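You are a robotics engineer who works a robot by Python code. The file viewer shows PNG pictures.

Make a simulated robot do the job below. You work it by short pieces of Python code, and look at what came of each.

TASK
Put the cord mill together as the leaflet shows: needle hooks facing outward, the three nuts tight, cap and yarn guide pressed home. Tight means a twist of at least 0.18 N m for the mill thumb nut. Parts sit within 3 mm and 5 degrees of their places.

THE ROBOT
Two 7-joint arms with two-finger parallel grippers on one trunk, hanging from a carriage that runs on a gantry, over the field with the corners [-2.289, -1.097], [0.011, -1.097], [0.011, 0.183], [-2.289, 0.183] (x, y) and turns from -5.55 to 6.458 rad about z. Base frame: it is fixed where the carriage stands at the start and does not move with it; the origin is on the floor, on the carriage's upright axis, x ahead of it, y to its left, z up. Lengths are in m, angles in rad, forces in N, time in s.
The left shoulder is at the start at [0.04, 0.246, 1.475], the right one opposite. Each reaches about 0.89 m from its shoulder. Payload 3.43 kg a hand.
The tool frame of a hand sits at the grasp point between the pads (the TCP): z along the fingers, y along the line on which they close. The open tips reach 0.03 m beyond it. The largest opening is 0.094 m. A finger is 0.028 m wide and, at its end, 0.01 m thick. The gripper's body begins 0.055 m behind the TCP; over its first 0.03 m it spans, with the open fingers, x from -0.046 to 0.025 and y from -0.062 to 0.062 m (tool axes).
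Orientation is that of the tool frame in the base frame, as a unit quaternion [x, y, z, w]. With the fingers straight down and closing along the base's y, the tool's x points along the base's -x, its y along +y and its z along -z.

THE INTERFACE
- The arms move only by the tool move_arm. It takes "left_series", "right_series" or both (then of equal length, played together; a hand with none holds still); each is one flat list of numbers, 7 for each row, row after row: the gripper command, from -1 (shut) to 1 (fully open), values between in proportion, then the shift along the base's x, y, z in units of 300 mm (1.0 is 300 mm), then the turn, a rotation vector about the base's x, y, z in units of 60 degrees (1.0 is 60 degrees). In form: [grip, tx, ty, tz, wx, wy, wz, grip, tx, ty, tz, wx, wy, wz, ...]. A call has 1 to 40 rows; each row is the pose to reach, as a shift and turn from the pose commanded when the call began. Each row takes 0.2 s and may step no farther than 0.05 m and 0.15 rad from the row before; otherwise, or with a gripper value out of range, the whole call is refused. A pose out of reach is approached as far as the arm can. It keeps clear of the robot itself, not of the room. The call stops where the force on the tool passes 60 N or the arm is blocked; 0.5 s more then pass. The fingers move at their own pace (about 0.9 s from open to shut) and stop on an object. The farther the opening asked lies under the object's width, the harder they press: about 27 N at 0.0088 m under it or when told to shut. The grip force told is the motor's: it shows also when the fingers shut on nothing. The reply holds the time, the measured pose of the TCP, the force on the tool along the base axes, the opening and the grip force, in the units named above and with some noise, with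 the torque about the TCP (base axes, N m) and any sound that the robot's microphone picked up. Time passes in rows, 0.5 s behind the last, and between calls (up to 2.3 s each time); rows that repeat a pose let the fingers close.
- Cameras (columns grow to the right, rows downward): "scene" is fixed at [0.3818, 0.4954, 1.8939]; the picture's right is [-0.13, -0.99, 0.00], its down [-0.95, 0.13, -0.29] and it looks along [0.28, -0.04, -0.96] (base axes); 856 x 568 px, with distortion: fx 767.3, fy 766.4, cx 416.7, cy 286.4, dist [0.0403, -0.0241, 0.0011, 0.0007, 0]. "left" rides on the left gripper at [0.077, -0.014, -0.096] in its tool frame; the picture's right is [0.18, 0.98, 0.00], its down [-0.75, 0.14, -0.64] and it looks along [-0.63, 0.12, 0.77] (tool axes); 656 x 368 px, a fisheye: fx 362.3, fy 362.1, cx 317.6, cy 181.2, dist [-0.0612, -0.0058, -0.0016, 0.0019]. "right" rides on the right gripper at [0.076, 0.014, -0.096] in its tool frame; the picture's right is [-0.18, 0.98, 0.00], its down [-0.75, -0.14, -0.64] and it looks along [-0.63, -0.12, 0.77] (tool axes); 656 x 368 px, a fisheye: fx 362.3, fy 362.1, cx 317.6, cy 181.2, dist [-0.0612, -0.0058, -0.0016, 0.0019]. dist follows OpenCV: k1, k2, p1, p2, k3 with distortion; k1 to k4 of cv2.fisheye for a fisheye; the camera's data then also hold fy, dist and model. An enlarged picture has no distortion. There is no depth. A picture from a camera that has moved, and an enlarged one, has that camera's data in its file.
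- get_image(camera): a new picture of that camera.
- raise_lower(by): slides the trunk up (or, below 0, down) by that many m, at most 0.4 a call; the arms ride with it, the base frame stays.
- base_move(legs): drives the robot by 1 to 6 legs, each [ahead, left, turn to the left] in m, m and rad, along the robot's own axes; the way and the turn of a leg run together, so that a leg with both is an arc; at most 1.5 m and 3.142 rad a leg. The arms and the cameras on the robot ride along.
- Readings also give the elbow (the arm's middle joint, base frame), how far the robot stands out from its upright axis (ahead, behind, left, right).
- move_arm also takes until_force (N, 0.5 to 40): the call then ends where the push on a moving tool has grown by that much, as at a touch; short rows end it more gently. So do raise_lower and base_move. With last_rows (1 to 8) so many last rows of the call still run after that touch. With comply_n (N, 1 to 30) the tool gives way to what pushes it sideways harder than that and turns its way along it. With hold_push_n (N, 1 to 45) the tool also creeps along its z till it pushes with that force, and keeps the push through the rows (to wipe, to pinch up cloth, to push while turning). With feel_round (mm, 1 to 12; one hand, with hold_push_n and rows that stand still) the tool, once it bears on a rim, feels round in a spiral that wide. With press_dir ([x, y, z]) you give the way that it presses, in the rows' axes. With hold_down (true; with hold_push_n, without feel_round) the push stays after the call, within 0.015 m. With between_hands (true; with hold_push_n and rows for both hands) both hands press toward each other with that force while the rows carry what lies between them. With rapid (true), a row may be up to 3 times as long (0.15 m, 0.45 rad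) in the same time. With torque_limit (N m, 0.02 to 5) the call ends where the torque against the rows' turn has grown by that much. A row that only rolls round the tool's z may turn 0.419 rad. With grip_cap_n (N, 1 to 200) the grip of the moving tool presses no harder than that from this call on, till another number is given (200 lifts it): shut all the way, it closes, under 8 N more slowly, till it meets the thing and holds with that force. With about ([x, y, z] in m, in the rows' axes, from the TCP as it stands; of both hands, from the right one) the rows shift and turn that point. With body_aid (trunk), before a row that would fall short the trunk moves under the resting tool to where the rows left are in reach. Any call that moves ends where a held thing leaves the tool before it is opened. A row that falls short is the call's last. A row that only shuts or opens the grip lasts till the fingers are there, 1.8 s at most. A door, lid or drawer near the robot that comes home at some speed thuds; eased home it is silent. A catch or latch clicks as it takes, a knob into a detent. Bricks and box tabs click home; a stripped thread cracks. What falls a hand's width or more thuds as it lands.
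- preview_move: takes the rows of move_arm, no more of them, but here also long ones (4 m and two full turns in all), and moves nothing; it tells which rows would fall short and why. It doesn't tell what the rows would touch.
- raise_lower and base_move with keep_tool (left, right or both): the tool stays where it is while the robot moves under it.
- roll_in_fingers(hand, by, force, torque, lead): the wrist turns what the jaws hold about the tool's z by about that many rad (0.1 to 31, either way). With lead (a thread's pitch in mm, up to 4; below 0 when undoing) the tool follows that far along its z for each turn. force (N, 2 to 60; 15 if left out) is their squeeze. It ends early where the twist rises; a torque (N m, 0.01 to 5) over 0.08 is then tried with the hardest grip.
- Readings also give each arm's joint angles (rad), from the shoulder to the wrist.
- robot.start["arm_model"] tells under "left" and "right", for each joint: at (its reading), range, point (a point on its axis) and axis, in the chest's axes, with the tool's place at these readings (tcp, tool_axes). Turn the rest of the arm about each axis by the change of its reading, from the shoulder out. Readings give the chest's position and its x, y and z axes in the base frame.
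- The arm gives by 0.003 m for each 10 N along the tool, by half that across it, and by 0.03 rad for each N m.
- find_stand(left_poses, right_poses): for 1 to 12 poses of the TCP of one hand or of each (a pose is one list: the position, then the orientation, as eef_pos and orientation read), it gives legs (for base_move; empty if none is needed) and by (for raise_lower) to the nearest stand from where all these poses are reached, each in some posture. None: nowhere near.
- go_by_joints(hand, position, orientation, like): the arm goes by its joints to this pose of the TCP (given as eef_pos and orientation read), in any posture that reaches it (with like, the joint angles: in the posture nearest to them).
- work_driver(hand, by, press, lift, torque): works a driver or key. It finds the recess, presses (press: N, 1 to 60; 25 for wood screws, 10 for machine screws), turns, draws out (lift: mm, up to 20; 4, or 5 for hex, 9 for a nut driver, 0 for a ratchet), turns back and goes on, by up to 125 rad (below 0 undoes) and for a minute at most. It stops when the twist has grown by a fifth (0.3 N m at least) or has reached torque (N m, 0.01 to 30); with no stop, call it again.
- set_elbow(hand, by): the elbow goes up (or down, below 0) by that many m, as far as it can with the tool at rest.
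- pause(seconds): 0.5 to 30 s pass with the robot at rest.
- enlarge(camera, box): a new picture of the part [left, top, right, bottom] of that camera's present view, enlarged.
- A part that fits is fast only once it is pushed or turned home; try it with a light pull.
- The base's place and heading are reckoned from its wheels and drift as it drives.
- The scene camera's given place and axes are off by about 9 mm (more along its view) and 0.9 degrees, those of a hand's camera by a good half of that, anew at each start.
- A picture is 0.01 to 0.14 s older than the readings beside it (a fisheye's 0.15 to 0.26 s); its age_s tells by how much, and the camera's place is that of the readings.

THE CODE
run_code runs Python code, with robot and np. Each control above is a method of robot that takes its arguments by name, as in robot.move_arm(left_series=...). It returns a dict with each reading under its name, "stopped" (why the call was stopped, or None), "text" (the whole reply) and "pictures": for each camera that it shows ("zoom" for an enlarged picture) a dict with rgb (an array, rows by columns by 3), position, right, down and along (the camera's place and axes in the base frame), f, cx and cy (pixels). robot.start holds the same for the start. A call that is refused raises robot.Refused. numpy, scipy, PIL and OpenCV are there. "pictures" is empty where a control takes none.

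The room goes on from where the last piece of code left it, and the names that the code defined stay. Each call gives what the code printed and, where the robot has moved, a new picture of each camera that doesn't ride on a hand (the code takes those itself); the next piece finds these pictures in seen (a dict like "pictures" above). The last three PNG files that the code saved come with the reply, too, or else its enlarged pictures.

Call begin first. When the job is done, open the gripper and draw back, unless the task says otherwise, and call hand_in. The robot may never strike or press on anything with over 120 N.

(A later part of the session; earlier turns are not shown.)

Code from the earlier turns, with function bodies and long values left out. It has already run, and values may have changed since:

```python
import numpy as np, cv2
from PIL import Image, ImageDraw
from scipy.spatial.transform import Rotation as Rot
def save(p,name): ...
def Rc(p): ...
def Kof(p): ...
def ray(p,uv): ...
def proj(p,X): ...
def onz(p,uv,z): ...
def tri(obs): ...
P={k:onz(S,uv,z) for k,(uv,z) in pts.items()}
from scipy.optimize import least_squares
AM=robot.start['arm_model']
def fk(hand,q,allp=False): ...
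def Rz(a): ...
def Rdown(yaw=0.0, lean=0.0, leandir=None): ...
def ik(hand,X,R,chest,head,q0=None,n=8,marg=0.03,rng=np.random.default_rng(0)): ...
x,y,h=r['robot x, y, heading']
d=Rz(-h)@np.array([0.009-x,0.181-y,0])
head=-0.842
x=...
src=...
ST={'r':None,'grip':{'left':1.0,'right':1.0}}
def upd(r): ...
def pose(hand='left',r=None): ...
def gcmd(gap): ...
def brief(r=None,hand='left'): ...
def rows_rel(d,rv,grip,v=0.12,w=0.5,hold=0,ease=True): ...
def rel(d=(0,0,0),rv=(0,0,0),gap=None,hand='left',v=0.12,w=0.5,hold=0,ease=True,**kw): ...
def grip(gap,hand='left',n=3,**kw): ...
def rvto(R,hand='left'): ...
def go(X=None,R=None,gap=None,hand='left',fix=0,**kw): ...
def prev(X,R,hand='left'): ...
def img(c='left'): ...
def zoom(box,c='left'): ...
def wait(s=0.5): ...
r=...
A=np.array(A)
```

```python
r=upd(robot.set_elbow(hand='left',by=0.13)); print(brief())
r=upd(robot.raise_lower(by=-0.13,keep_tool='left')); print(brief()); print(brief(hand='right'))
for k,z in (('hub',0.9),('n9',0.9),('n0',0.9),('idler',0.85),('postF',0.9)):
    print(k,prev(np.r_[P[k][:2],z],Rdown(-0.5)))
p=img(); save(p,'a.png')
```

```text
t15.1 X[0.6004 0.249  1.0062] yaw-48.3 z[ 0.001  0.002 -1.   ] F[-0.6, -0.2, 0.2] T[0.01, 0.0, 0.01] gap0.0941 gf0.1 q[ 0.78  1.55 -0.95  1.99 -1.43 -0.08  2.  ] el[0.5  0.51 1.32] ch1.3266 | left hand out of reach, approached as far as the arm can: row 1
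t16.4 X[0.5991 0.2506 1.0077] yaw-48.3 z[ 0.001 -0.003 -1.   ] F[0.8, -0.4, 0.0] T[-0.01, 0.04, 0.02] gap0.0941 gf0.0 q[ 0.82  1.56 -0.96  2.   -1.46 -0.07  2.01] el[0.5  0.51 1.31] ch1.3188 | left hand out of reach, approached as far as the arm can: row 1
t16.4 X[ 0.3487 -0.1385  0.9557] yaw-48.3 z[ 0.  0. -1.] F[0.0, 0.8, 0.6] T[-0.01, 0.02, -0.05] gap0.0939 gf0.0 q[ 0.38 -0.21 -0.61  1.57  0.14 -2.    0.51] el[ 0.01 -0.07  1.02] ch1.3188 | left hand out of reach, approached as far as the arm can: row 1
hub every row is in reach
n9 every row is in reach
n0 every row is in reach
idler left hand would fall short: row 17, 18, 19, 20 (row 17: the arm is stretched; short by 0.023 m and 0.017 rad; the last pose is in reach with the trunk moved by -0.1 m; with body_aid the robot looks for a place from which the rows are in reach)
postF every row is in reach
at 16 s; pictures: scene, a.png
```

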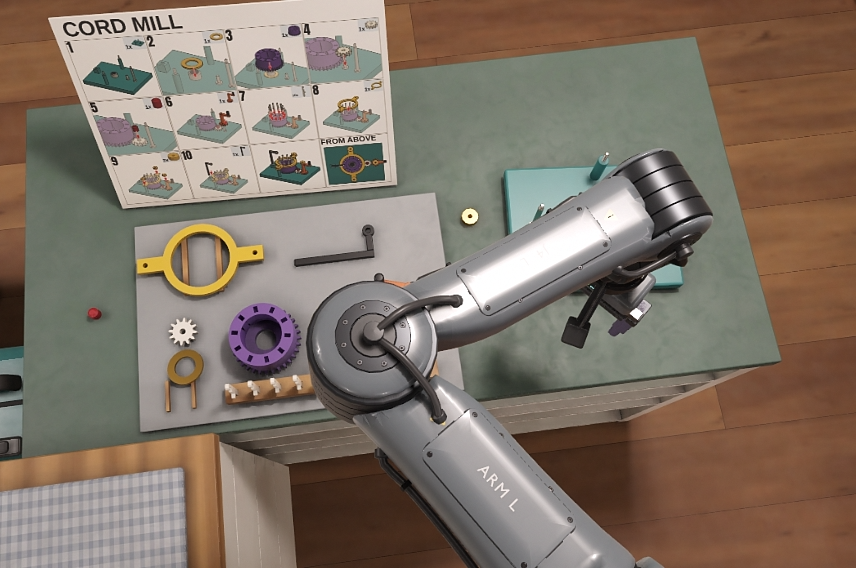

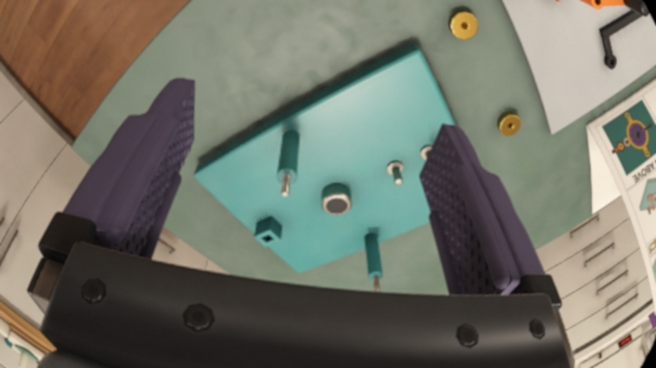

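```python
def sols(X,R,zc,n=120,hand='left',head_=None,cxy=(0.011,0.179),f=None,top=6):
    hd=head if head_ is None else head_
    chest=np.array([*cxy,zc]); rows=[]
    for e,q in ik(hand,X,R,chest,hd,n=n):
        if e>5e-4: continue
        if f and not f(q): continue
        x,r,pts,ax=fk(hand,q,True); el=Rz(hd)@pts[3]+chest
        rg=np.array(AM[hand]['range']); m=np.min(np.minimum(q-rg[:,0],rg[:,1]-q)[:6])
        rows.append((m,q,el))
    rows.sort(key=lambda a:-a[0])
    for m,q,el in rows[:top]: print('   ',round(m,2),q.round(2),el.round(3))
    return rows
for zc in (1.3,1.2):
  for k,z in (('hub',0.88),('postF',0.88),('n9',0.88)):
    print(zc,k); sols(np.r_[P[k][:2],z],Rdown(-1.5),zc,n=60,top=7)
```

```text
1.3 hub
    0.41 [1.55 0.2  2.16 1.05 1.04 0.26 2.73] [0.507 0.13  1.275]
    0.37 [ 1.48  0.97 -2.01  1.02 -1.1   0.21  1.03] [0.559 0.329 1.267]
    0.35 [ 1.58  0.94 -2.21  1.06 -1.    0.3   1.12] [0.561 0.323 1.282]
    0.27 [1.45 0.16 1.96 0.98 1.19 0.1  2.87] [0.5   0.125 1.248]
    0.23 [1.64 0.25 2.34 1.11 0.87 0.38 2.59] [0.515 0.141 1.3  ]
    0.23 [ 0.48  0.28  0.57  1.22 -0.24 -1.78 -1.05] [0.418 0.257 1.028]
    0.23 [ 0.47  0.31  0.4   1.21  0.36 -1.78 -1.51] [0.421 0.262 1.03 ]
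1.3 postF
<string>:37: RuntimeWarning: divide by zero encountered in scalar divide
    0.52 [ 0.88  0.4   0.37  0.56  0.62 -1.49 -1.81] [0.497 0.217 1.126]
    0.51 [ 0.81  0.52  0.39  0.58 -0.59 -1.5  -0.71] [0.508 0.262 1.123]
    0.5 [ 0.9   0.4   0.37  0.53  0.67 -1.47 -1.86] [0.5   0.214 1.131]
    0.49 [ 0.85  0.4   0.37  0.6   0.55 -1.51 -1.74] [0.495 0.221 1.12 ]
    0.49 [ 0.8   0.51  0.41  0.62 -0.52 -1.52 -0.78] [0.503 0.26  1.117]
    0.48 [ 0.91  0.4   0.38  0.51  0.7  -1.45 -1.89] [0.501 0.212 1.135]
    0.47 [ 0.78  0.49  0.43  0.65 -0.43 -1.54 -0.87] [0.499 0.257 1.111]
1.3 n9
    0.61 [ 0.98  1.91 -1.74  1.9  -0.82 -0.04  0.87] [0.418 0.587 1.342]
    0.59 [ 0.44  1.91 -1.39  1.92 -0.61  0.03  0.97] [0.446 0.556 1.379]
    0.59 [ 0.42  1.92 -1.38  1.92 -0.6   0.03  0.97] [0.447 0.554 1.381]
    0.59 [ 0.37  1.92 -1.35  1.92 -0.58  0.03  0.98] [0.45  0.551 1.384]
    0.58 [-0.09  1.99 -1.08  1.93 -0.36  0.08  1.09] [0.478 0.508 1.41 ]
    0.57 [-0.11  1.99 -1.07  1.93 -0.35  0.08  1.09] [0.479 0.506 1.411]
    0.55 [ 1.22  1.93 -1.89  1.89 -0.91 -0.07  0.82] [0.406 0.598 1.322]
1.2 hub
    0.38 [1.83 0.17 2.19 1.26 1.   0.44 2.58] [0.498 0.126 1.266]
    0.35 [1.76 0.14 2.09 1.22 1.12 0.36 2.66] [0.495 0.117 1.249]
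    0.26 [ 1.84  1.02 -2.24  1.19 -1.2   0.29  1.1 ] [0.558 0.349 1.234]
    0.17 [ 1.72  1.05 -2.02  1.16 -1.3   0.2   1.03] [0.559 0.355 1.215]
    0.14 [-1.01  2.35  0.2   1.33 -0.69  0.57  1.44] [0.546 0.306 1.302]
    0.14 [-0.98  2.43  0.04  1.36 -0.51  0.62  1.57] [0.54  0.287 1.316]
    0.13 [-1.02  2.33  0.24  1.32 -0.73  0.56  1.42] [0.547 0.31  1.298]
1.2 postF
    0.29 [ 1.04  0.45  0.1   0.54  1.16 -1.72 -2.26] [0.519 0.208 1.072]
    0.26 [1.62 0.49 2.31 0.51 1.19 0.67 2.94] [0.548 0.217 1.194]
    0.26 [1.63 0.49 2.31 0.51 1.18 0.68 2.94] [0.548 0.217 1.195]
    0.26 [1.61 0.5  2.3  0.47 1.21 0.67 2.97] [0.549 0.22  1.191]
    0.23 [1.65 0.48 2.33 0.56 1.14 0.7  2.88] [0.546 0.212 1.201]
    0.23 [ 0.95  0.53  0.56  0.64 -1.05 -1.78 -0.35] [0.524 0.254 1.056]
    0.21 [ 0.92  0.51  0.58  0.7  -0.97 -1.8  -0.43] [0.518 0.25  1.046]
1.2 n9
    0.46 [2.01 0.45 1.92 2.05 0.91 0.12 1.59] [0.529 0.227 1.316]
    0.45 [2.12 0.48 1.95 2.06 0.78 0.15 1.55] [0.524 0.248 1.34 ]
    0.45 [ 0.67  2.12 -1.33  2.06 -0.88  0.13  0.95] [0.39  0.582 1.323]
    0.45 [ 0.9   2.1  -1.43  2.04 -1.02  0.09  0.91] [0.379 0.6   1.293]
    0.44 [2.22 0.51 1.98 2.07 0.68 0.18 1.51] [0.519 0.267 1.359]
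    0.44 [ 0.62  2.13 -1.31  2.06 -0.84  0.14  0.97] [0.393 0.577 1.33 ]
    0.39 [2.57 0.65 2.05 2.09 0.25 0.24 1.36] [0.49  0.354 1.405]
at 16 s; pictures: none, as the robot has not moved
```

```python
src = r'''
def zat(X,hw=55,c='left',p=None):
    p=p or img(c); u=proj(p,X); H,W=p['rgb'].shape[:2]; hh=hw*H/W
    u=[np.clip(u[0],hw,W-hw),np.clip(u[1],hh,H-hh)]
    return zoom([u[0]-hw,u[1]-hh,u[0]+hw,u[1]+hh],c)
def sheet(ims,name,cols=2,scale=1.0):
    ims=[(i['rgb'] if isinstance(i,dict) else i) for i in ims]
    if scale!=1: ims=[cv2.resize(i,None,fx=scale,fy=scale,interpolation=cv2.INTER_CUBIC if scale>1 else cv2.INTER_AREA) for i in ims]
    h=max(i.shape[0] for i in ims); w=max(i.shape[1] for i in ims); rows=(len(ims)+cols-1)//cols
    o=np.zeros((h*rows,w*cols,3),np.uint8)
    for k,i in enumerate(ims): o[k//cols*h:k//cols*h+i.shape[0],k%cols*w:k%cols*w+i.shape[1]]=i
    Image.fromarray(o).save(name)
'''
open('h4.py','w').write(src); exec(src)
r=go([0.735,0.19,0.95],Rdown(-0.84),hold=2); print(brief())
p=img(); z=zat(P['hub'],55,p=p); z2=zat(P['hub'],150,p=p)
print({k:v for k,v in p.items() if k!='rgb'}); print({k:v for k,v in z.items() if k!='rgb'},z['rgb'].shape)
sheet([p,z,z2],'a.png')
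```

```text
t18.2 X[0.7356 0.1904 0.9506] yaw-48.3 z[ 0.  0. -1.] F[0.5, 0.0, -0.9] T[0.02, -0.01, -0.04] gap0.0941 gf0.0 q[ 1.27  1.17 -1.44  1.25 -1.39 -0.06  1.64] el[0.55 0.4  1.27] ch1.3153 | left joints allow a turn about the tool's z of: [4.712, -1.396]
{'position': array([0.6759, 0.2378, 1.0456]), 'right': array([ 0.6109,  0.7917, -0.0002]), 'down': array([ 0.6076, -0.4687,  0.6411]), 'along': array([ 0.5075, -0.3918, -0.7674]), 'f': 362.3, 'cx': 317.6, 'cy': 181.2, 'fy': 362.1, 'dist': array([-0.0612, -0.0058, -0.0016,  0.0019]), 'model': 'fisheye', 'age_s': 0.176}
{'position': array([0.6759, 0.2378, 1.0456]), 'right': array([ 0.6109,  0.7917, -0.0002]), 'down': array([ 0.6076, -0.4687,  0.6411]), 'along': array([ 0.5075, -0.3918, -0.7674]), 'f': 2053.6, 'cx': 355.9, 'cy': 812.3, 'age_s': 0.176} (656, 656, 3)
at 18 s; pictures: scene, a.png
```

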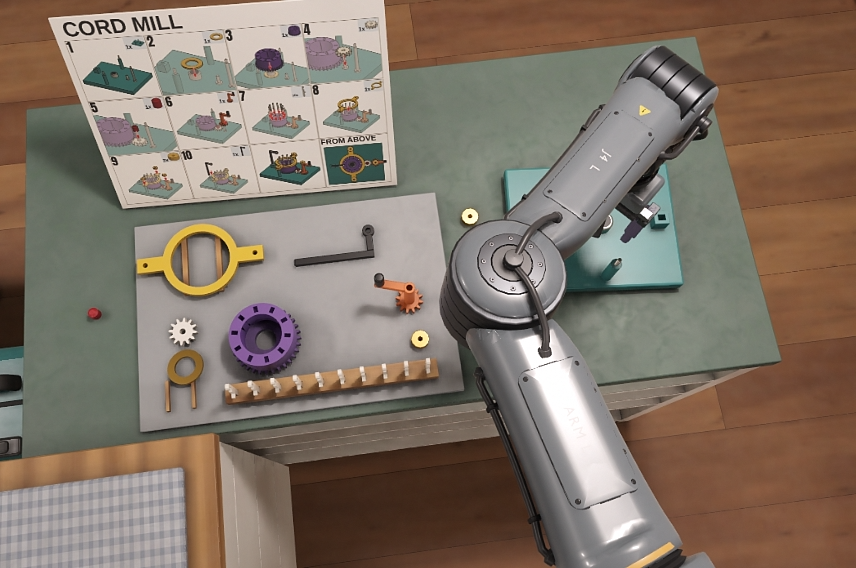

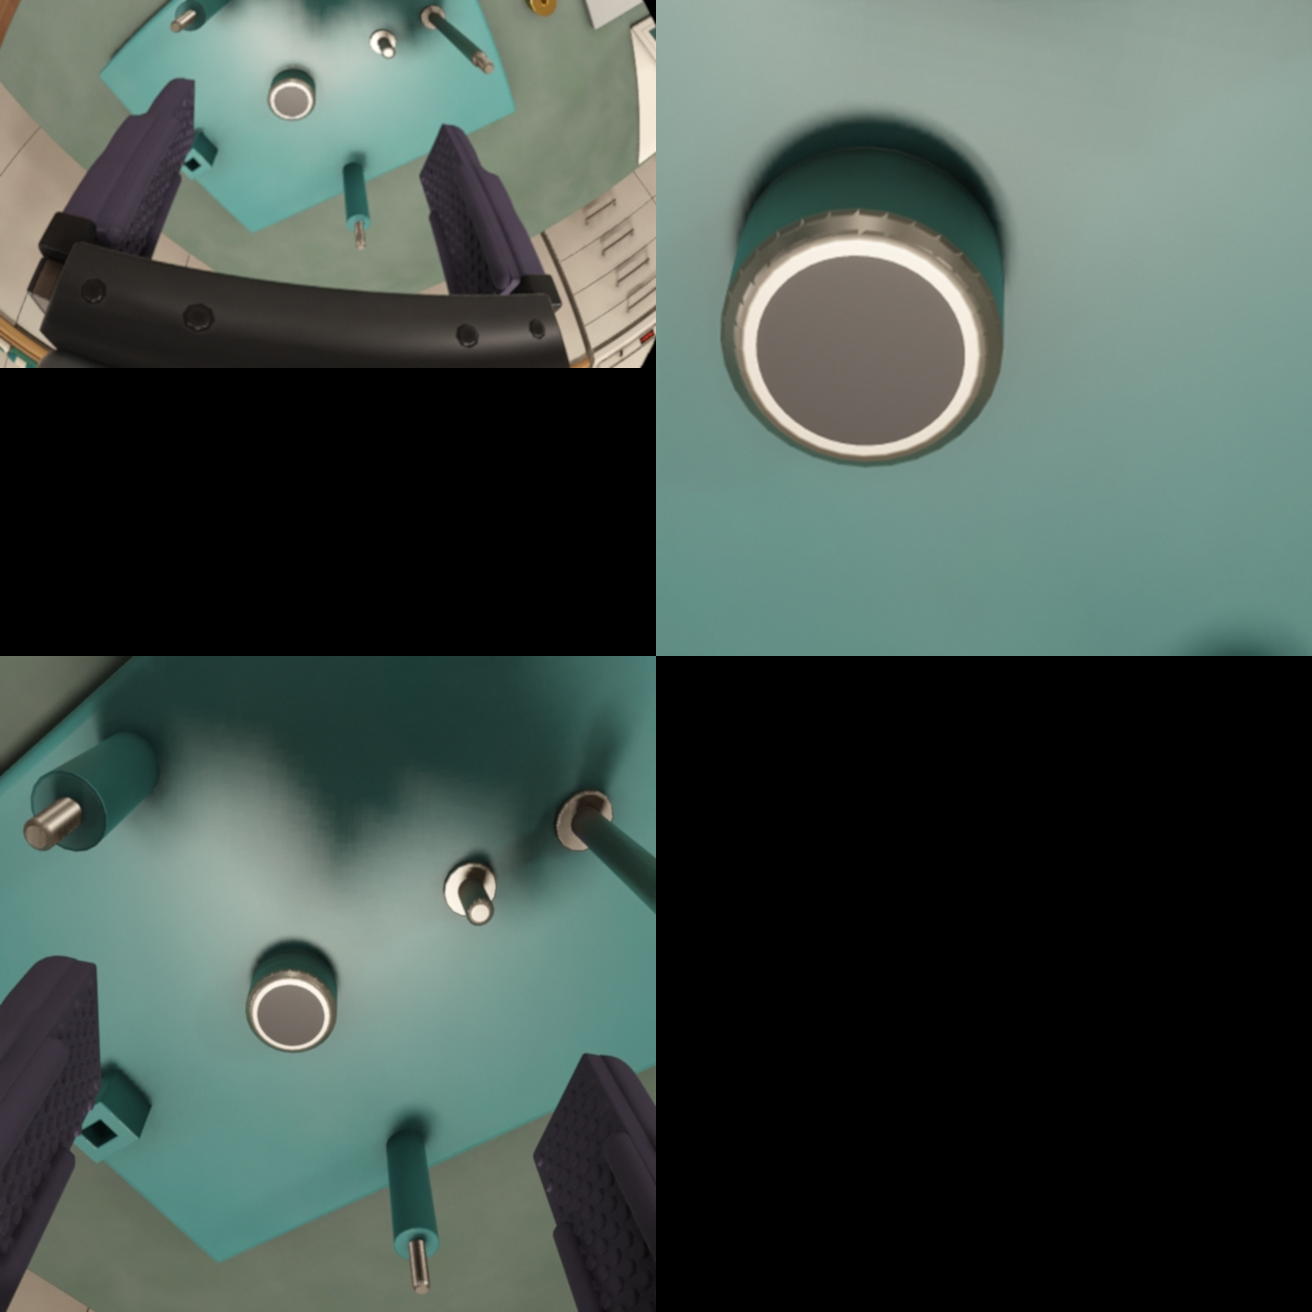

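```python
z=zat(P['hub'],55)
p=img()
hub0=onz(p,(291,100),0.82); print(hub0)
CAL=[]
def shot():
    r=wait(0.5); p=img()
    d={'r':r,'p':p,'hub':zat(hub0,60,p=p),'wide':zoom([150,0,500,300])}
    CAL.append(d); return d
shot()
for yaw,dx,dy,zz in [(0.2,-0.03,0.0,0.96),(-0.4,-0.07,0.02,0.97),(-1.3,-0.02,-0.03,0.95),(-2.0,-0.06,0.0,1.0),(-2.7,-0.03,0.03,0.95),(-3.4,-0.01,-0.01,0.96),(-4.2,-0.04,0.0,0.96)]:
    X=hub0+Rz(yaw)@np.array([dx,dy,0]); X[2]=zz
    r=go(X,Rdown(yaw),w=0.8); print(brief())
    if r['stopped']: break
    shot()
sheet([c['wide'] for c in CAL],'a.png',cols=4,scale=0.6)
sheet([c['hub'] for c in CAL],'b.png',cols=4,scale=0.5)
```

```text
[0.7554 0.153  0.82  ]
t21.3 X[0.7253 0.1452 0.9593] yaw11.6 z[ 0.  0. -1.] F[-0.1, 0.7, 0.8] T[0.01, -0.01, 0.01] gap0.0941 gf0.1 q[ 1.36  1.08 -1.52  1.25 -1.41 -0.05  2.78] el[0.56 0.36 1.27] ch1.3124 | left joints allow a turn about the tool's z of: [5.934, -0.175]
t23.5 X[0.6985 0.2005 0.9706] yaw-22.7 z[ 0.  0. -1.] F[0.6, 0.4, -0.3] T[-0.03, -0.01, 0.0] gap0.0941 gf0.0 q[ 1.36  1.28 -1.53  1.5  -1.4  -0.05  2.23] el[0.54 0.43 1.29] ch1.3124 | left joints allow a turn about the tool's z of: [5.236, -0.698]
t26.3 X[0.7229 0.1631 0.9503] yaw-74.5 z[-0.005  0.004 -1.   ] F[0.6, 0.1, -0.6] T[-0.01, 0.03, -0.01] gap0.0941 gf0.0 q[ 1.39  1.13 -1.62  1.3  -1.35 -0.02  1.28] el[0.55 0.38 1.28] ch1.3148 | left joints allow a turn about the tool's z of: [4.538, -1.745]
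t28.9 X[0.7807 0.206  1.0004] yaw-115.1 z[ 0.003  0.002 -1.   ] F[-0.7, 0.1, -0.7] T[0.0, 0.02, -0.02] gap0.0941 gf0.0 q[ 1.68  1.12 -1.94  1.1  -1.35  0.16  0.4 ] el[0.56 0.37 1.32] ch1.3154 | left joints allow a turn about the tool's z of: [3.491, -2.618]
t31.4 X[0.7934 0.1397 0.9485] yaw-154.5 z[-0.006  0.001 -1.   ] F[0.2, -0.3, -0.6] T[-0.01, -0.02, 0.01] gap0.0941 gf0.1 q[ 1.61  0.84 -2.16  0.84 -1.15  0.39 -0.2 ] el[0.56 0.29 1.31] ch1.3156 | left joints allow a turn about the tool's z of: [2.967, -3.491]
t33.7 X[0.769  0.1617 0.9605] yaw165.1 z[-0.002  0.    -1.   ] F[0.2, 0.6, 0.4] T[-0.01, 0.04, 0.03] gap0.0941 gf0.0 q[ 1.7   0.98 -2.17  1.11 -1.15  0.28 -0.83] el[0.56 0.33 1.33] ch1.3172 | left joints allow a turn about the tool's z of: [2.269, -4.014]
t36.5 X[0.7742 0.1176 0.9603] yaw119.1 z[ 0. -0. -1.] F[-0.1, 0.7, -0.1] T[0.03, 0.03, 0.0] gap0.0941 gf0.1 q[ 1.7   0.84 -2.24  1.   -1.12  0.37 -1.57] el[0.56 0.29 1.33] ch1.3157 | left joints allow a turn about the tool's z of: [1.571, -4.887]
at 37 s; pictures: scene, a.png, b.png
```

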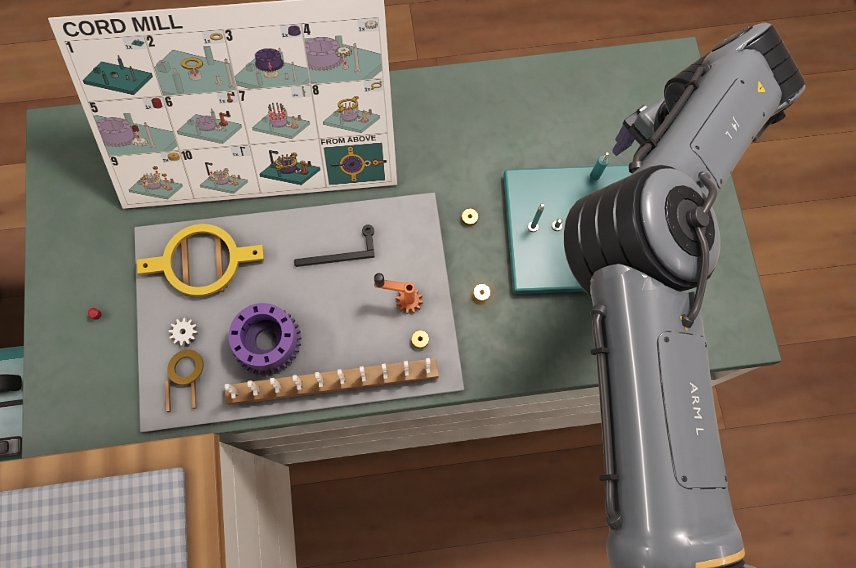

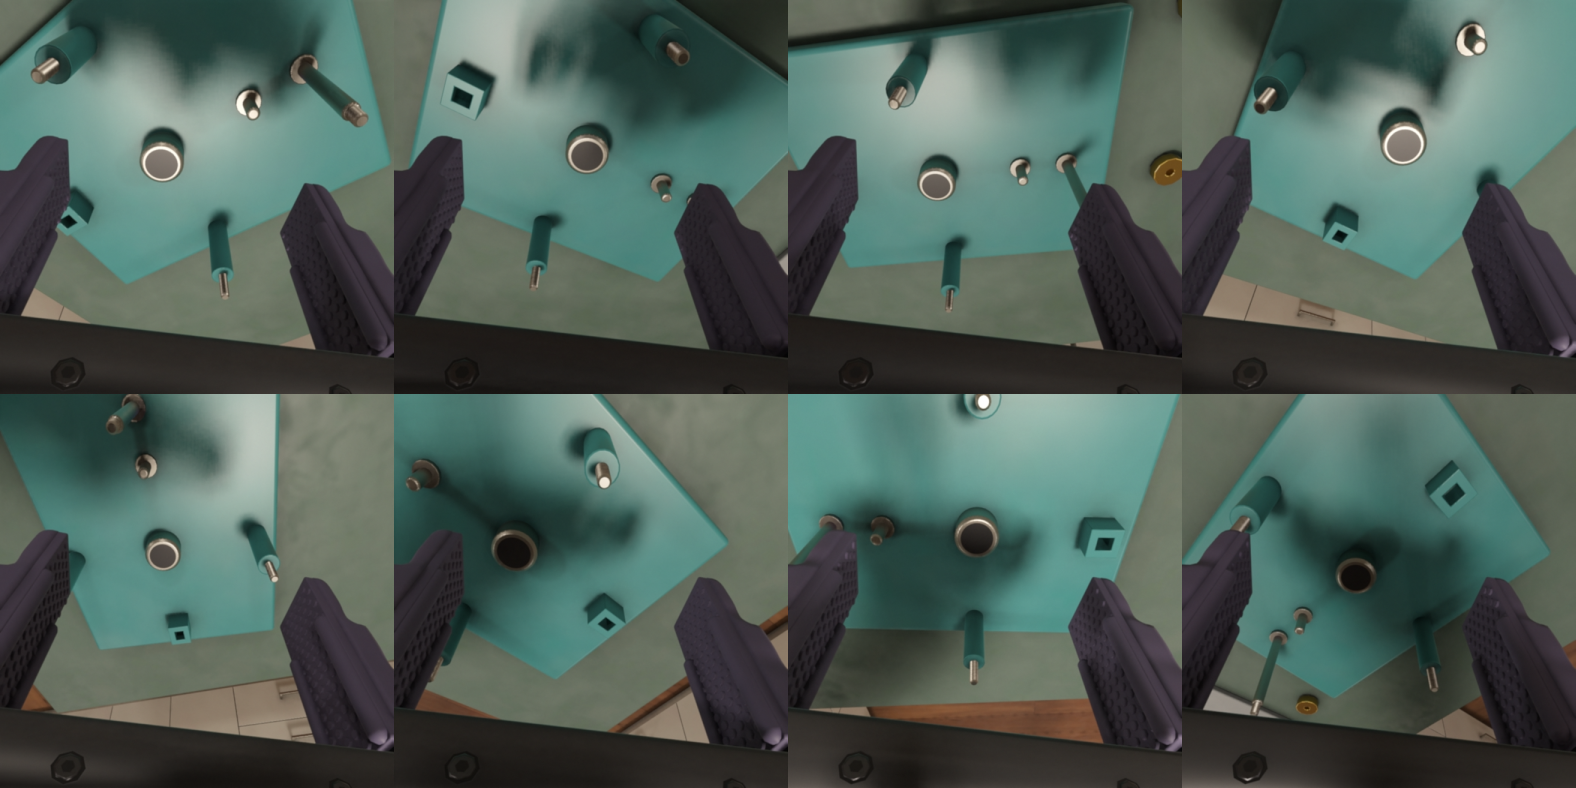

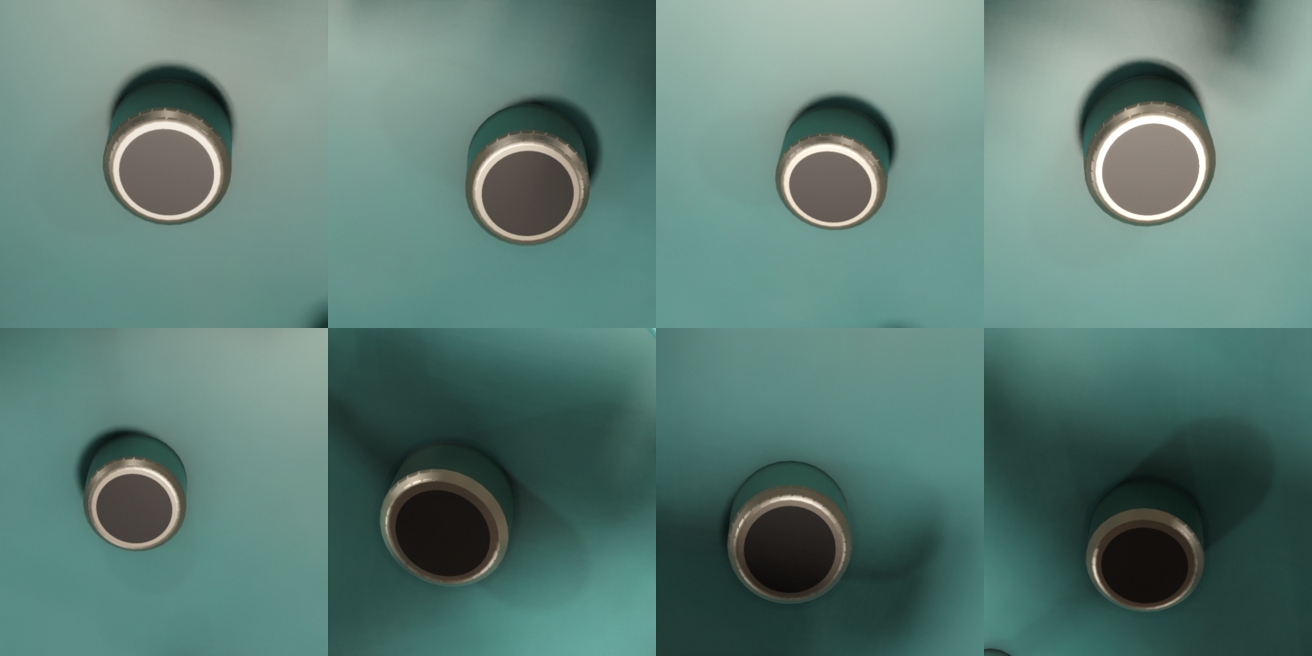

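```python
def lookpose(T,R,u,dist):
    # place the tool so that point T sits at tool-frame offset u + along z by dist
    return np.array(T)-R@np.array([u[0],u[1],dist])
for yaw,lean,ld,u,dist in [(-3.4,0.35,0.0,(-0.02,0.0),0.15),(-2.4,0.35,-1.57,(-0.05,0.02),0.16),(-1.6,0.4,0.0,(0.0,-0.02),0.15),(-1.2,0.3,1.57,(-0.06,-0.01),0.16),(-0.5,0.45,-0.3,(0.01,0.02),0.16),(-0.5,0.2,3.0,(-0.08,0.0),0.15),(-0.8,0.0,0,(-0.02,0.0),0.24)]:
    R=Rdown(yaw,lean,ld); X=lookpose(hub0,R,u,dist)
    t=prev(X,R)
    if 'every row' not in t: print('skip',X,t); continue
    r=go(X,R,w=0.8); print(brief())
    if r['stopped']: break
    shot()
sheet([c['wide'] for c in CAL[8:]],'a.png',cols=4,scale=0.6)
sheet([c['hub'] for c in CAL[8:]],'b.png',cols=4,scale=0.5)
```

```text
t39.0 X[0.7233 0.1481 0.9672] yaw166.1 z[ 0.35   0.002 -0.937] F[0.1, -0.8, -0.2] T[-0.01, 0.02, -0.01] gap0.0941 gf0.0 q[ 1.72  1.18 -2.07  1.65 -1.11 -0.31 -0.54] el[0.55 0.4  1.32] ch1.3157 | left joints allow a turn about the tool's z of: [2.443, -3.665]
t42.5 X[0.7787 0.2538 0.9526] yaw-135.7 z[-0.    -0.346 -0.938] F[0.3, 0.6, -0.4] T[0.01, 0.03, -0.01] gap0.0941 gf0.1 q[ 1.53  1.38 -1.91  1.21 -0.98  0.39 -0.07] el[0.53 0.46 1.3 ] ch1.3157 | left joints allow a turn about the tool's z of: [2.967, -3.142]
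t45.5 X[0.7143 0.1511 0.9665] yaw-91.7 z[ 0.394  0.    -0.919] F[-0.3, 0.0, -0.4] T[0.02, 0.01, -0.01] gap0.0941 gf0.1 q[ 1.55  1.23 -1.86  1.71 -1.16 -0.44  1.26] el[0.55 0.41 1.31] ch1.3169 | left joints allow a turn about the tool's z of: [4.363, -1.745]
t47.7 X[0.7442 0.1611 0.9912] yaw-69.4 z[-0.006  0.294 -0.956] F[0.0, -0.1, -0.4] T[-0.01, -0.03, 0.03] gap0.0941 gf0.1 q[ 1.7   0.83 -2.14  1.05 -1.47  0.16  1.41] el[0.56 0.28 1.34] ch1.3187 | left joints allow a turn about the tool's z of: [4.538, -1.571]
t50.6 X[0.6869 0.1532 0.9672] yaw-27.3 z[ 0.419 -0.132 -0.898] F[-0.1, -0.9, -1.0] T[-0.01, 0.0, 0.0] gap0.0941 gf0.0 q[ 1.69  1.35 -2.06  1.88 -0.96 -0.48  2.36] el[0.53 0.45 1.32] ch1.3184 | left joints allow a turn about the tool's z of: [5.411, -0.524]
t52.8 X[0.7163 0.1887 0.9818] yaw-28.3 z[-0.199  0.026 -0.98 ] F[1.0, 0.5, -0.1] T[-0.03, 0.01, 0.01] gap0.0941 gf0.0 q[ 1.68  1.06 -2.03  1.18 -1.39  0.34  2.  ] el[0.56 0.36 1.33] ch1.3184 | left joints allow a turn about the tool's z of: [5.061, -0.873]
t54.7 X[0.7418 0.1652 1.06  ] yaw-45.5 z[ 0.003  0.001 -1.   ] F[-0.6, 0.2, 0.5] T[0.02, -0.04, 0.01] gap0.0941 gf0.1 q[ 1.96  1.09 -2.15  1.33 -1.39  0.22  1.83] el[0.55 0.38 1.37] ch1.315 | left joints allow a turn about the tool's z of: [4.887, -1.222]
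at 55 s; pictures: scene, a.png, b.png
```

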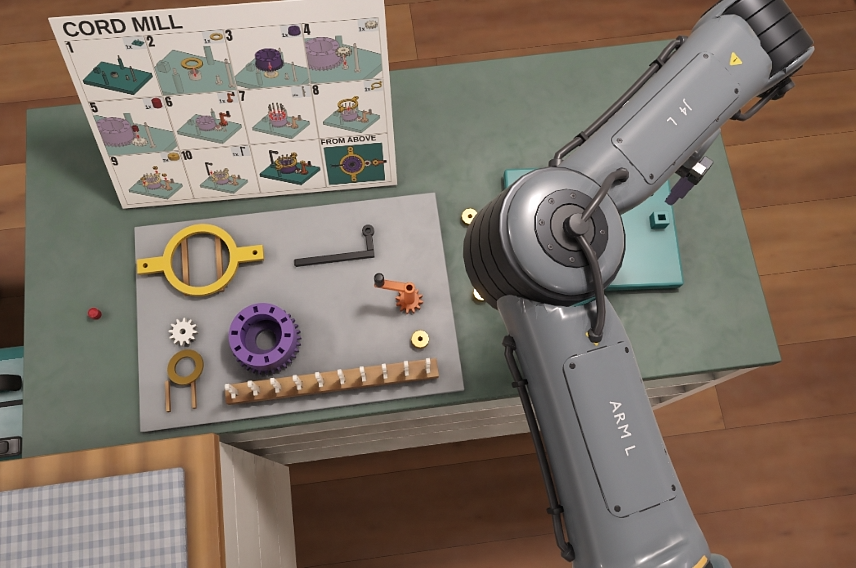

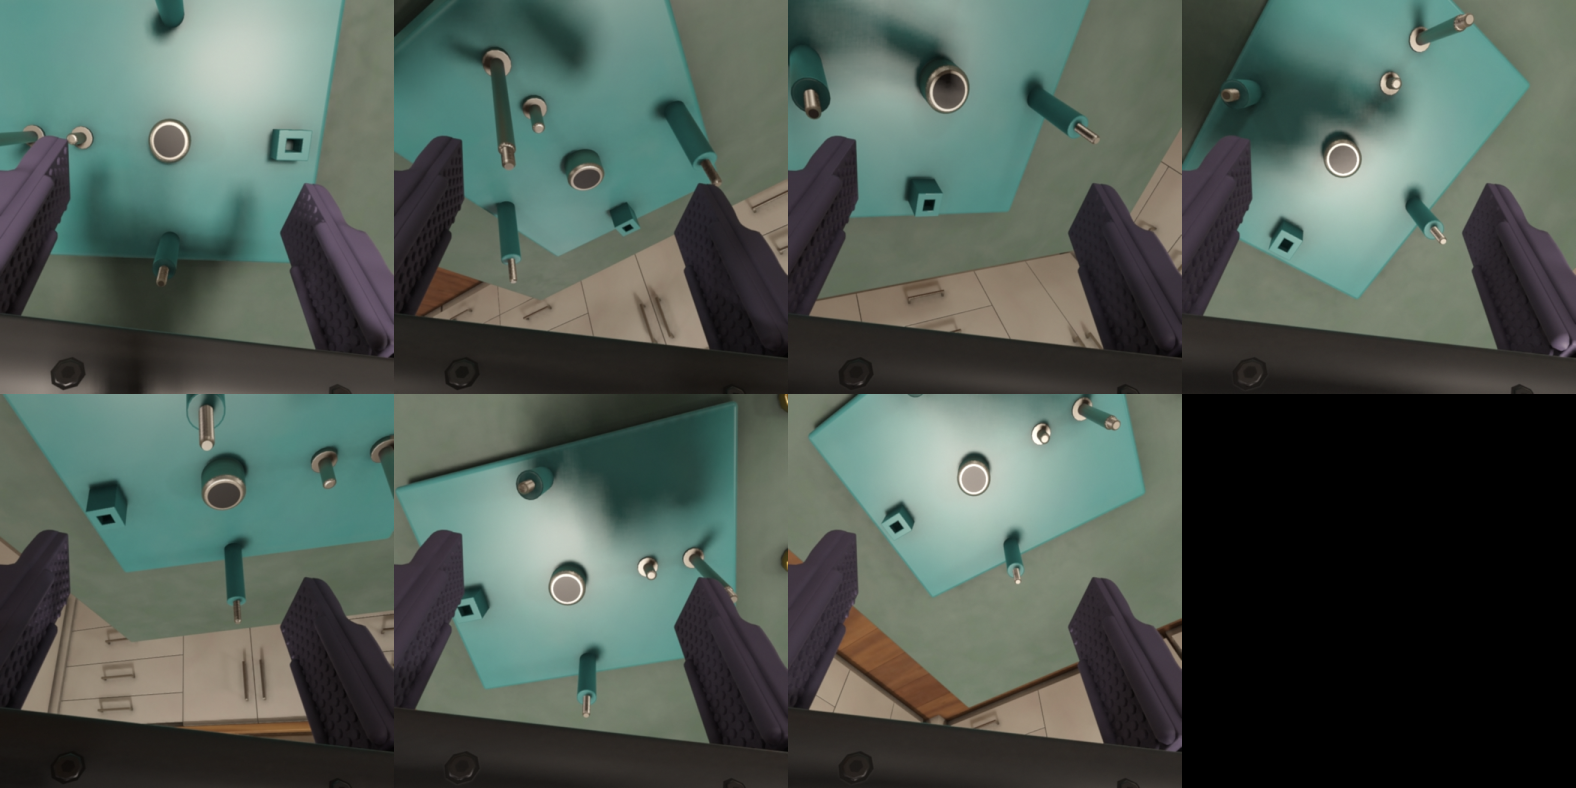

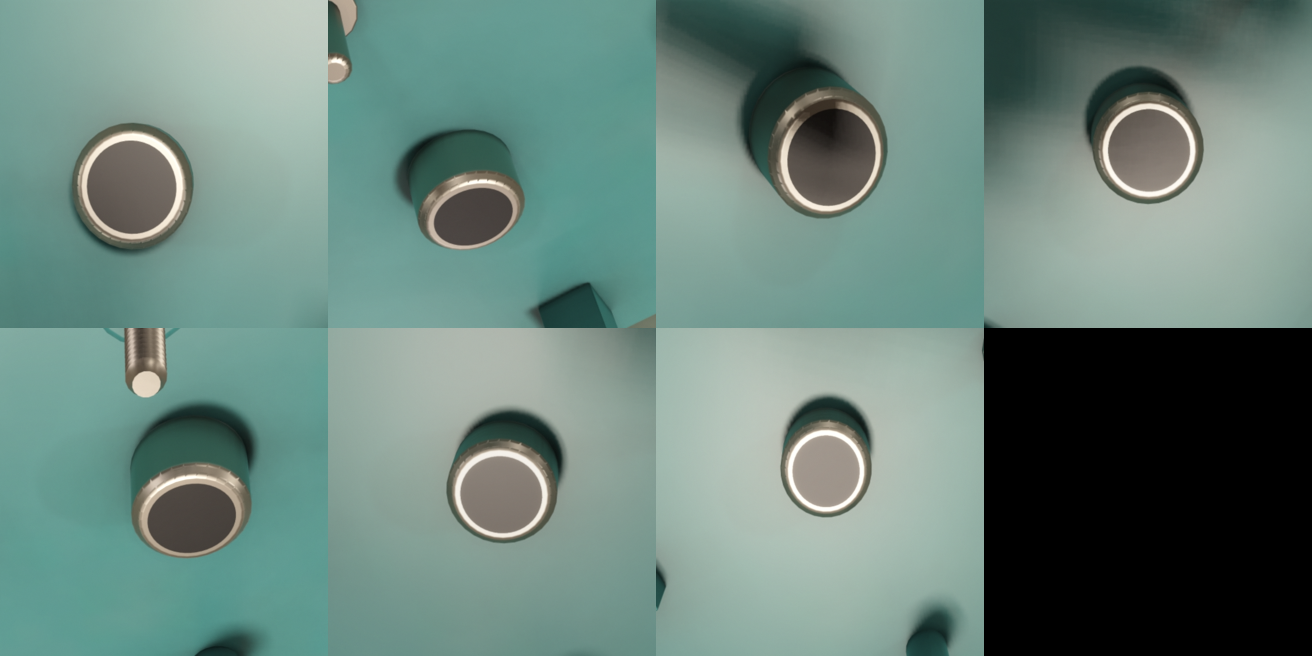

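```python
src = r'''
from scipy.ndimage import map_coordinates, gaussian_filter, gaussian_filter1d
def samp(im,uv): return map_coordinates(im,[uv[...,1],uv[...,0]],order=1,mode='nearest')
CORR={'left':np.zeros(6),'right':np.zeros(6)}
def corr(p,c):
    # c: shift in camera axes (m), rotation vector in camera axes
    R=Rc(p); U,_,V=np.linalg.svd(R); R=U@V; q=dict(p)
    q['position']=np.array(p['position'])+R@c[:3]; R=R@Rot.from_rotvec(c[3:6]).as_matrix()
    q['right'],q['down'],q['along']=R.T; q['raw']=p
    return q
'''
open('h5.py','w').write(src); exec(src)
seeds=np.array([(170,172),(200,193),(174,188),(166,170),(134,181),(115,206),(133,221),(160,237),(132,187),(145,215),(172,157),(164,150),(191,189),(173,166),(170,144)])*2.
def disc_edge(im,c):
    g=gaussian_filter(im[...,0].astype(float),1.0); g=np.log(g+25); a=np.linspace(0,2*np.pi,72,endpoint=False); rr=np.arange(20,125,0.25)
    uv=c+np.stack([np.cos(a),np.sin(a)],1)[:,None,:]*rr[None,:,None]
    d=np.gradient(samp(g,uv),axis=1)*4; d=gaussian_filter1d(d,3,axis=1); out=[]
    gl=gaussian_filter1d(np.gradient(samp(np.exp(g),uv),axis=1),3,axis=1)
    for i in range(len(a)):
        k=np.where(d[i]>0.035)[0]
        if len(k)==0: continue
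        k=k[0]; j=k+np.argmax(gl[i,k:k+24]); out.append(uv[i,j])
    out=np.array(out)
    for it in range(4):
        (x,y),(A,B),t=cv2.fitEllipse(out.astype(np.float32)); t=np.radians(t); q=(out-[x,y])@np.array([[np.cos(t),-np.sin(t)],[np.sin(t),np.cos(t)]])
        e=(np.hypot(q[:,0]/A*2,q[:,1]/B*2)-1)*A/2; out=out[np.abs(e)<max(0.7,2*np.std(e))]
    return out,np.std(e)
E=[]
for c,s in zip(CAL,seeds):
    e,sd=disc_edge(c['hub']['rgb'],s); E.append(e); print(len(e),round(sd,2),end='; ')
def res(x,per=False):
    o=[]
    for c,e in zip(CAL,E):
        p=corr(c['hub'],x[:6]); W=onz(p,e,x[8]); d=np.hypot(W[:,0]-x[6],W[:,1]-x[7])-x[9]
        if per:
            f=least_squares(lambda y:np.hypot(W[:,0]-y[0],W[:,1]-y[1])-y[2],x[[6,7,9]]).x; print((f-x[[6,7,9]])*1000)
        o.append(d*1000)
    return np.r_[np.concatenate(o),x[:3]/0.005*0.3,x[3:6]/0.009*0.3]
f=least_squares(res,np.r_[np.zeros(6),hub0,0.01],x_scale=0.001); print(); print(f.x, np.std(f.fun)); res(f.x,True);
```

```text
72 0.09; 72 0.09; 72 0.08; 72 0.09; 72 0.07; 72 0.09; 72 0.09; 72 0.09; 72 0.09; 72 0.09; 72 0.09; 72 0.1; 72 0.06; 72 0.09; 72 0.09; 
[-0.0027 -0.0047  0.0115 -0.013   0.0146 -0.0036  0.75    0.1603  0.8421  0.0109] 0.46043293382279726
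[-0.4622  0.2896 -0.0929]
[0.2613 0.1013 0.0387]
[ 0.5081 -0.0622  0.0221]
[ 0.3598 -0.151  -0.0468]
[ 0.2358 -0.8909 -0.02  ]
[ 0.1392 -0.0698 -0.0504]
[ 0.1393  0.4907 -0.0253]
[-0.4426 -0.1982  0.021 ]
[ 0.5132 -0.6872 -0.0636]
[-0.4197  0.5784  0.0009]
[-0.9285  0.49   -0.0192]
[ 0.4519 -0.1822  0.0067]
[0.7335 0.1755 0.0478]
[-0.795   0.0434  0.0042]
[-0.4739  0.0865 -0.0053]
at 55 s; pictures: none, as the robot has not moved
```

```python
for c in CAL:
    r=c['r']; q=np.array(r['left_joint angles']); x,R=fk('left',q); Ch=np.array(r['chest axes']).T if False else np.array(r['chest axes']).T
    X=Ch@x+r['chest position']; Xm,Rm=pose('left',r)
    print((X-Xm)*1000, Rot.from_matrix(Ch@R@Rm.T).as_rotvec()*1000, (np.array(c['hub']['position'])-Xm)@Rm*1000, r['chest position'], np.array(r['chest axes'])[2])
def fitx(extra):
    def res(x,per=False):
        o=[]
        for c,e in zip(CAL,E):
            p=corr(c['hub'],x[:6]); p['f']=p['f']*(1+x[10]*('f' in extra))
            if 'q' in extra:
                r=c['r']; q=np.array(r['left_joint angles']); Ch=np.array(r['chest axes']).T
                _,_,pts,ax=fk('left',q,True); pts=pts@Ch.T+r['chest position']; ax=ax@Ch.T
                dq=x[11:18]; dp=(np.cross(ax,p['position']-pts)*dq[:,None]).sum(0); dr=Rot.from_rotvec((ax*dq[:,None]).sum(0)).as_matrix()
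                p['position']=p['position']+dp
                for k in('right','down','along'): p[k]=dr@p[k]
            W=onz(p,e[::4],x[8]); o.append((np.hypot(W[:,0]-x[6],W[:,1]-x[7])-x[9])*1000)
        return np.r_[np.concatenate(o),x[:3]/0.005*0.3,x[3:6]/0.009*0.3,x[10]/0.01*0.3,x[11:]/0.005*0.3]
    f=least_squares(res,np.r_[np.zeros(6),hub0,0.01,np.zeros(8)],x_scale=0.001); print(extra,f.x,np.std(f.fun[:-14]))
for ex in ('','f','q','fq'): fitx(ex)
```

```text
[ 1.9266  1.1672 -0.0125] [-0.3399 -0.6733  1.1819] [ 75.1775 -12.9878 -94.9   ] [0.0114, 0.1804, 1.3153] [0. 0. 1.]
[ 1.1401 -0.1544 -0.069 ] [ 1.2113 -0.0039  1.2399] [ 74.5883 -15.0585 -96.6   ] [0.0102, 0.1796, 1.3124] [0. 0. 1.]
[ 0.2818  0.1698 -0.8264] [1.0526 2.9977 3.3978] [ 74.8666 -14.2892 -96.5514] [0.0102, 0.1796, 1.3124] [0. 0. 1.]
[-0.5064  0.4547  0.1037] [-1.7869 -0.2639 -1.3257] [ 76.4723 -12.8595 -95.4894] [0.0107, 0.18, 1.3148] [0. 0. 1.]
[ 0.5496  0.7056 -0.3578] [-0.7131  0.0028 -0.6584] [ 76.5252 -14.0085 -96.0729] [0.0114, 0.1796, 1.3154] [0. 0. 1.]
[0.8246 0.5472 0.3631] [-0.1513  2.1145  0.6025] [ 78.286  -13.6992 -95.4941] [0.0101, 0.1798, 1.3156] [0. 0. 1.]
[-0.2624 -0.9183 -0.6978] [ 0.0286 -0.6678  0.4272] [ 76.9903 -14.394  -95.3565] [0.0103, 0.1793, 1.3172] [0. 0. 1.]
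[ 0.0643 -1.0254  0.4209] [-0.1915 -0.6673 -0.5992] [ 77.5052 -14.2711 -96.2464] [0.0103, 0.1795, 1.3157] [0. 0. 1.]
[-0.0854 -0.841   0.6772] [ 1.0687 -0.0263  0.0041] [ 78.1223 -13.1414 -95.4292] [0.0103, 0.1795, 1.3157] [0. 0. 1.]
[-0.9192 -1.1012  1.5889] [-0.1774  2.5144  0.152 ] [ 75.3276 -13.5817 -95.6567] [0.0103, 0.1795, 1.3157] [0. 0. 1.]
[0.735  0.7886 0.2609] [1.0595 0.3419 4.1674] [ 77.7265 -14.1222 -96.8602] [0.0106, 0.179, 1.3169] [0. 0. 1.]
[0.1395 0.5522 0.431 ] [-2.9992 -0.0497  1.0531] [ 77.505  -13.6432 -96.4535] [0.0111, 0.1797, 1.3187] [0. 0. 1.]
[-0.1923  1.6946 -0.7404] [-0.2474  1.5866  1.7346] [ 76.0679 -13.581  -95.4998] [0.0107, 0.1807, 1.3184] [0. 0. 1.]
[ 0.2663  0.0915 -0.0292] [ 1.5649 -2.0002  0.7863] [ 75.7261 -16.4166 -95.9099] [0.0107, 0.1807, 1.3184] [0. 0. 1.]
[ 0.1798 -0.5872 -0.7122] [ 0.2853  1.8827 -0.1594] [ 77.0103 -14.7575 -95.9755] [0.0107, 0.1792, 1.315] [0. 0. 1.]
 [-0.0026 -0.0047  0.0115 -0.0128  0.0144 -0.0036  0.75    0.1603  0.8421  0.0109  0.      0.      0.      0.      0.      0.      0.      0.    ] 0.45982803629281055
f [-0.0027 -0.0052  0.0134 -0.0154  0.0147 -0.0037  0.75    0.1603  0.8421  0.0109 -0.0095  0.      0.      0.      0.      0.      0.      0.    ] 0.4574240203672234
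q [ 0.0007 -0.0038  0.0122 -0.0095  0.0014 -0.01    0.7481  0.1548  0.8438  0.0108  0.      0.0016 -0.0056  0.0015  0.0033  0.0005  0.0022  0.0014] 0.4252375232134578
fq [ 0.0007 -0.004   0.0129 -0.0104  0.0017 -0.0099  0.7481  0.1549  0.8438  0.0108 -0.0034  0.0016 -0.0056  0.0015  0.0032  0.0005  0.0022  0.0014] 0.42471675792738894
at 55 s; pictures: none, as the robot has not moved
```

```python
CORR['left']=f.x[:6].copy(); hub1=f.x[6:9].copy()
r=go([0.735,0.175,0.94],Rdown(-0.8),hold=2); print(brief())
wait(1)
def hubpx():
    z=zoom(BOX); u=proj(corr(z,CORR['left']),hub1); e,sd=disc_edge(z['rgb'],u); return z,e
p=corr(img(),CORR['left']); u=proj(p,hub1); BOX=[u[0]-60,u[1]-60,u[0]+60,u[1]+60]; print(BOX)
z0,e0=hubpx(); c0=corr(z0,CORR['left'])
def cen(e):
    W=onz(c0,e,hub1[2]); return least_squares(lambda y:np.hypot(W[:,0]-y[0],W[:,1]-y[1])-y[2],[*hub1[:2],0.01]).x
b0=cen(e0); X0=pose()[0]; cum=np.zeros(3)
for d in [(0,0,0),(0.0005,0,0),(0.0005,0,0),(0.001,0,0),(0.003,0,0),(-0.0005,0,0),(-0.0005,0,0),(-0.004,0,0),(0,0.0005,0),(0,0.0005,0),(0,0.003,0),(0,-0.0005,0),(0,-0.0005,0),(0,-0.003,0),(0,0,0.03),(0,0,-0.03),(0,0,0)]:
    r=rel(d,hold=2); cum+=d; wait(0.5); z,e=hubpx(); b=cen(e)
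    print('cmd',cum*1000,'seen',(b0-b)[:2]*1000,'r%.3f'%(b[2]*1000),'tcp',(pose()[0]-X0)*1000,'cam',(z['position']-z0['position'])*1000,'rot',Rot.from_matrix(Rc(z)@Rc(z0).T).as_rotvec()*1000,ST['r']['chest position'][2])
```

```text
t59.5 X[0.7325 0.1748 0.9409] yaw-46.0 z[ 0.001  0.002 -1.   ] F[0.8, -0.9, 0.8] T[-0.01, 0.03, -0.01] gap0.0941 gf0.1 q[ 1.65  1.09 -2.12  1.29 -1.12  0.16  1.84] el[0.56 0.37 1.33] ch1.327 | left joints allow a turn about the tool's z of: [4.887, -1.222]
[np.float64(249.59919555092404), np.float64(38.27486777623605), np.float64(369.59919555092404), np.float64(158.27486777623605)]
cmd [0. 0. 0.] seen [-0.0366  0.0477] r10.844 tcp [ 0.   0.  -0.1] cam [ 0.   0.  -0.1] rot [ 0.0545  0.0311 -0.0311] 1.327
cmd [0.5 0.  0. ] seen [ 0.9466 -0.1834] r10.822 tcp [0.8 0.6 0.8] cam [-0.5 -0.4 -0.3] rot [0.2914 2.3096 2.0749] 1.327
cmd [1. 0. 0.] seen [ 1.8994 -0.3231] r10.840 tcp [1.8 0.2 1.2] cam [0.  0.2 0. ] rot [-1.1025  1.0155  1.515 ] 1.327
cmd [2. 0. 0.] seen [ 2.8455 -0.4614] r10.844 tcp [2.2 1.4 0.7] cam [ 2.1 -1.3 -0.2] rot [-1.7955  1.4982  0.0943] 1.327
cmd [5. 0. 0.] seen [ 6.323  -0.1755] r10.779 tcp [4.7 0.8 1.9] cam [3.6 1.2 0.4] rot [-0.3577  2.5041  0.9039] 1.327
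cmd [4.5 0.  0. ] seen [ 6.3065 -0.2019] r10.769 tcp [4.7 0.7 1.9] cam [3.6 1.2 0.4] rot [-0.3033  2.5353  0.8727] 1.327
cmd [4. 0. 0.] seen [ 6.3032 -0.1808] r10.781 tcp [4.7 0.8 1.9] cam [3.6 1.2 0.4] rot [-0.2848  2.5615  0.8728] 1.327
cmd [0. 0. 0.] seen [ 1.8492 -0.3412] r10.845 tcp [ 1.5 -0.7  0.8] cam [-0.6 -0.2 -0.6] rot [-2.0907  1.2073  1.4476] 1.327
cmd [0.  0.5 0. ] seen [2.0137 0.6171] r10.841 tcp [1.5 1.5 1.4] cam [0.1 0.5 0.5] rot [-2.4965  2.2167  0.7042] 1.327
cmd [0. 1. 0.] seen [1.381  1.2933] r10.852 tcp [0.1 1.6 0.8] cam [ 0.  -0.2 -0.4] rot [-2.5314  1.0721  0.3565] 1.327
cmd [0. 4. 0.] seen [1.8007 4.2039] r10.850 tcp [1.9 3.4 0.7] cam [ 0.8  4.3 -1. ] rot [-1.8008  0.0316  2.7248] 1.327
cmd [0.  3.5 0. ] seen [1.1392 3.5399] r10.851 tcp [0.9 5.  1.6] cam [ 0.2  2.4 -0.9] rot [-1.7891  0.2665  0.9969] 1.327
cmd [0. 3. 0.] seen [1.1809 3.5019] r10.850 tcp [1.  4.9 1.6] cam [ 0.2  2.4 -0.9] rot [-1.9004  0.1769  0.9794] 1.327
cmd [0. 0. 0.] seen [1.7126 0.4461] r10.853 tcp [2.  1.1 0.5] cam [ 0.8 -0.7  0.3] rot [-1.8609  1.3826 -0.0552] 1.327
cmd [ 0.  0. 30.] seen [12.1416 -7.4955] r9.274 tcp [ 1.7  1.6 32.7] cam [ 1.1 -0.3 30. ] rot [-1.2857 -0.6211  1.7772] 1.327
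cmd [0. 0. 0.] seen [ 2.2129 -0.387 ] r10.810 tcp [1.  1.1 1.1] cam [ 0.8 -0.1  0. ] rot [-1.2374  2.0362  1.3784] 1.327
cmd [0. 0. 0.] seen [ 2.2931 -0.3817] r10.828 tcp [1.  1.1 1.1] cam [ 0.8 -0.1  0. ] rot [-1.1992  2.0298  1.4863] 1.327
at 82 s; pictures: scene, 193_zoom.png, 196_zoom.png, 199_zoom.png
```

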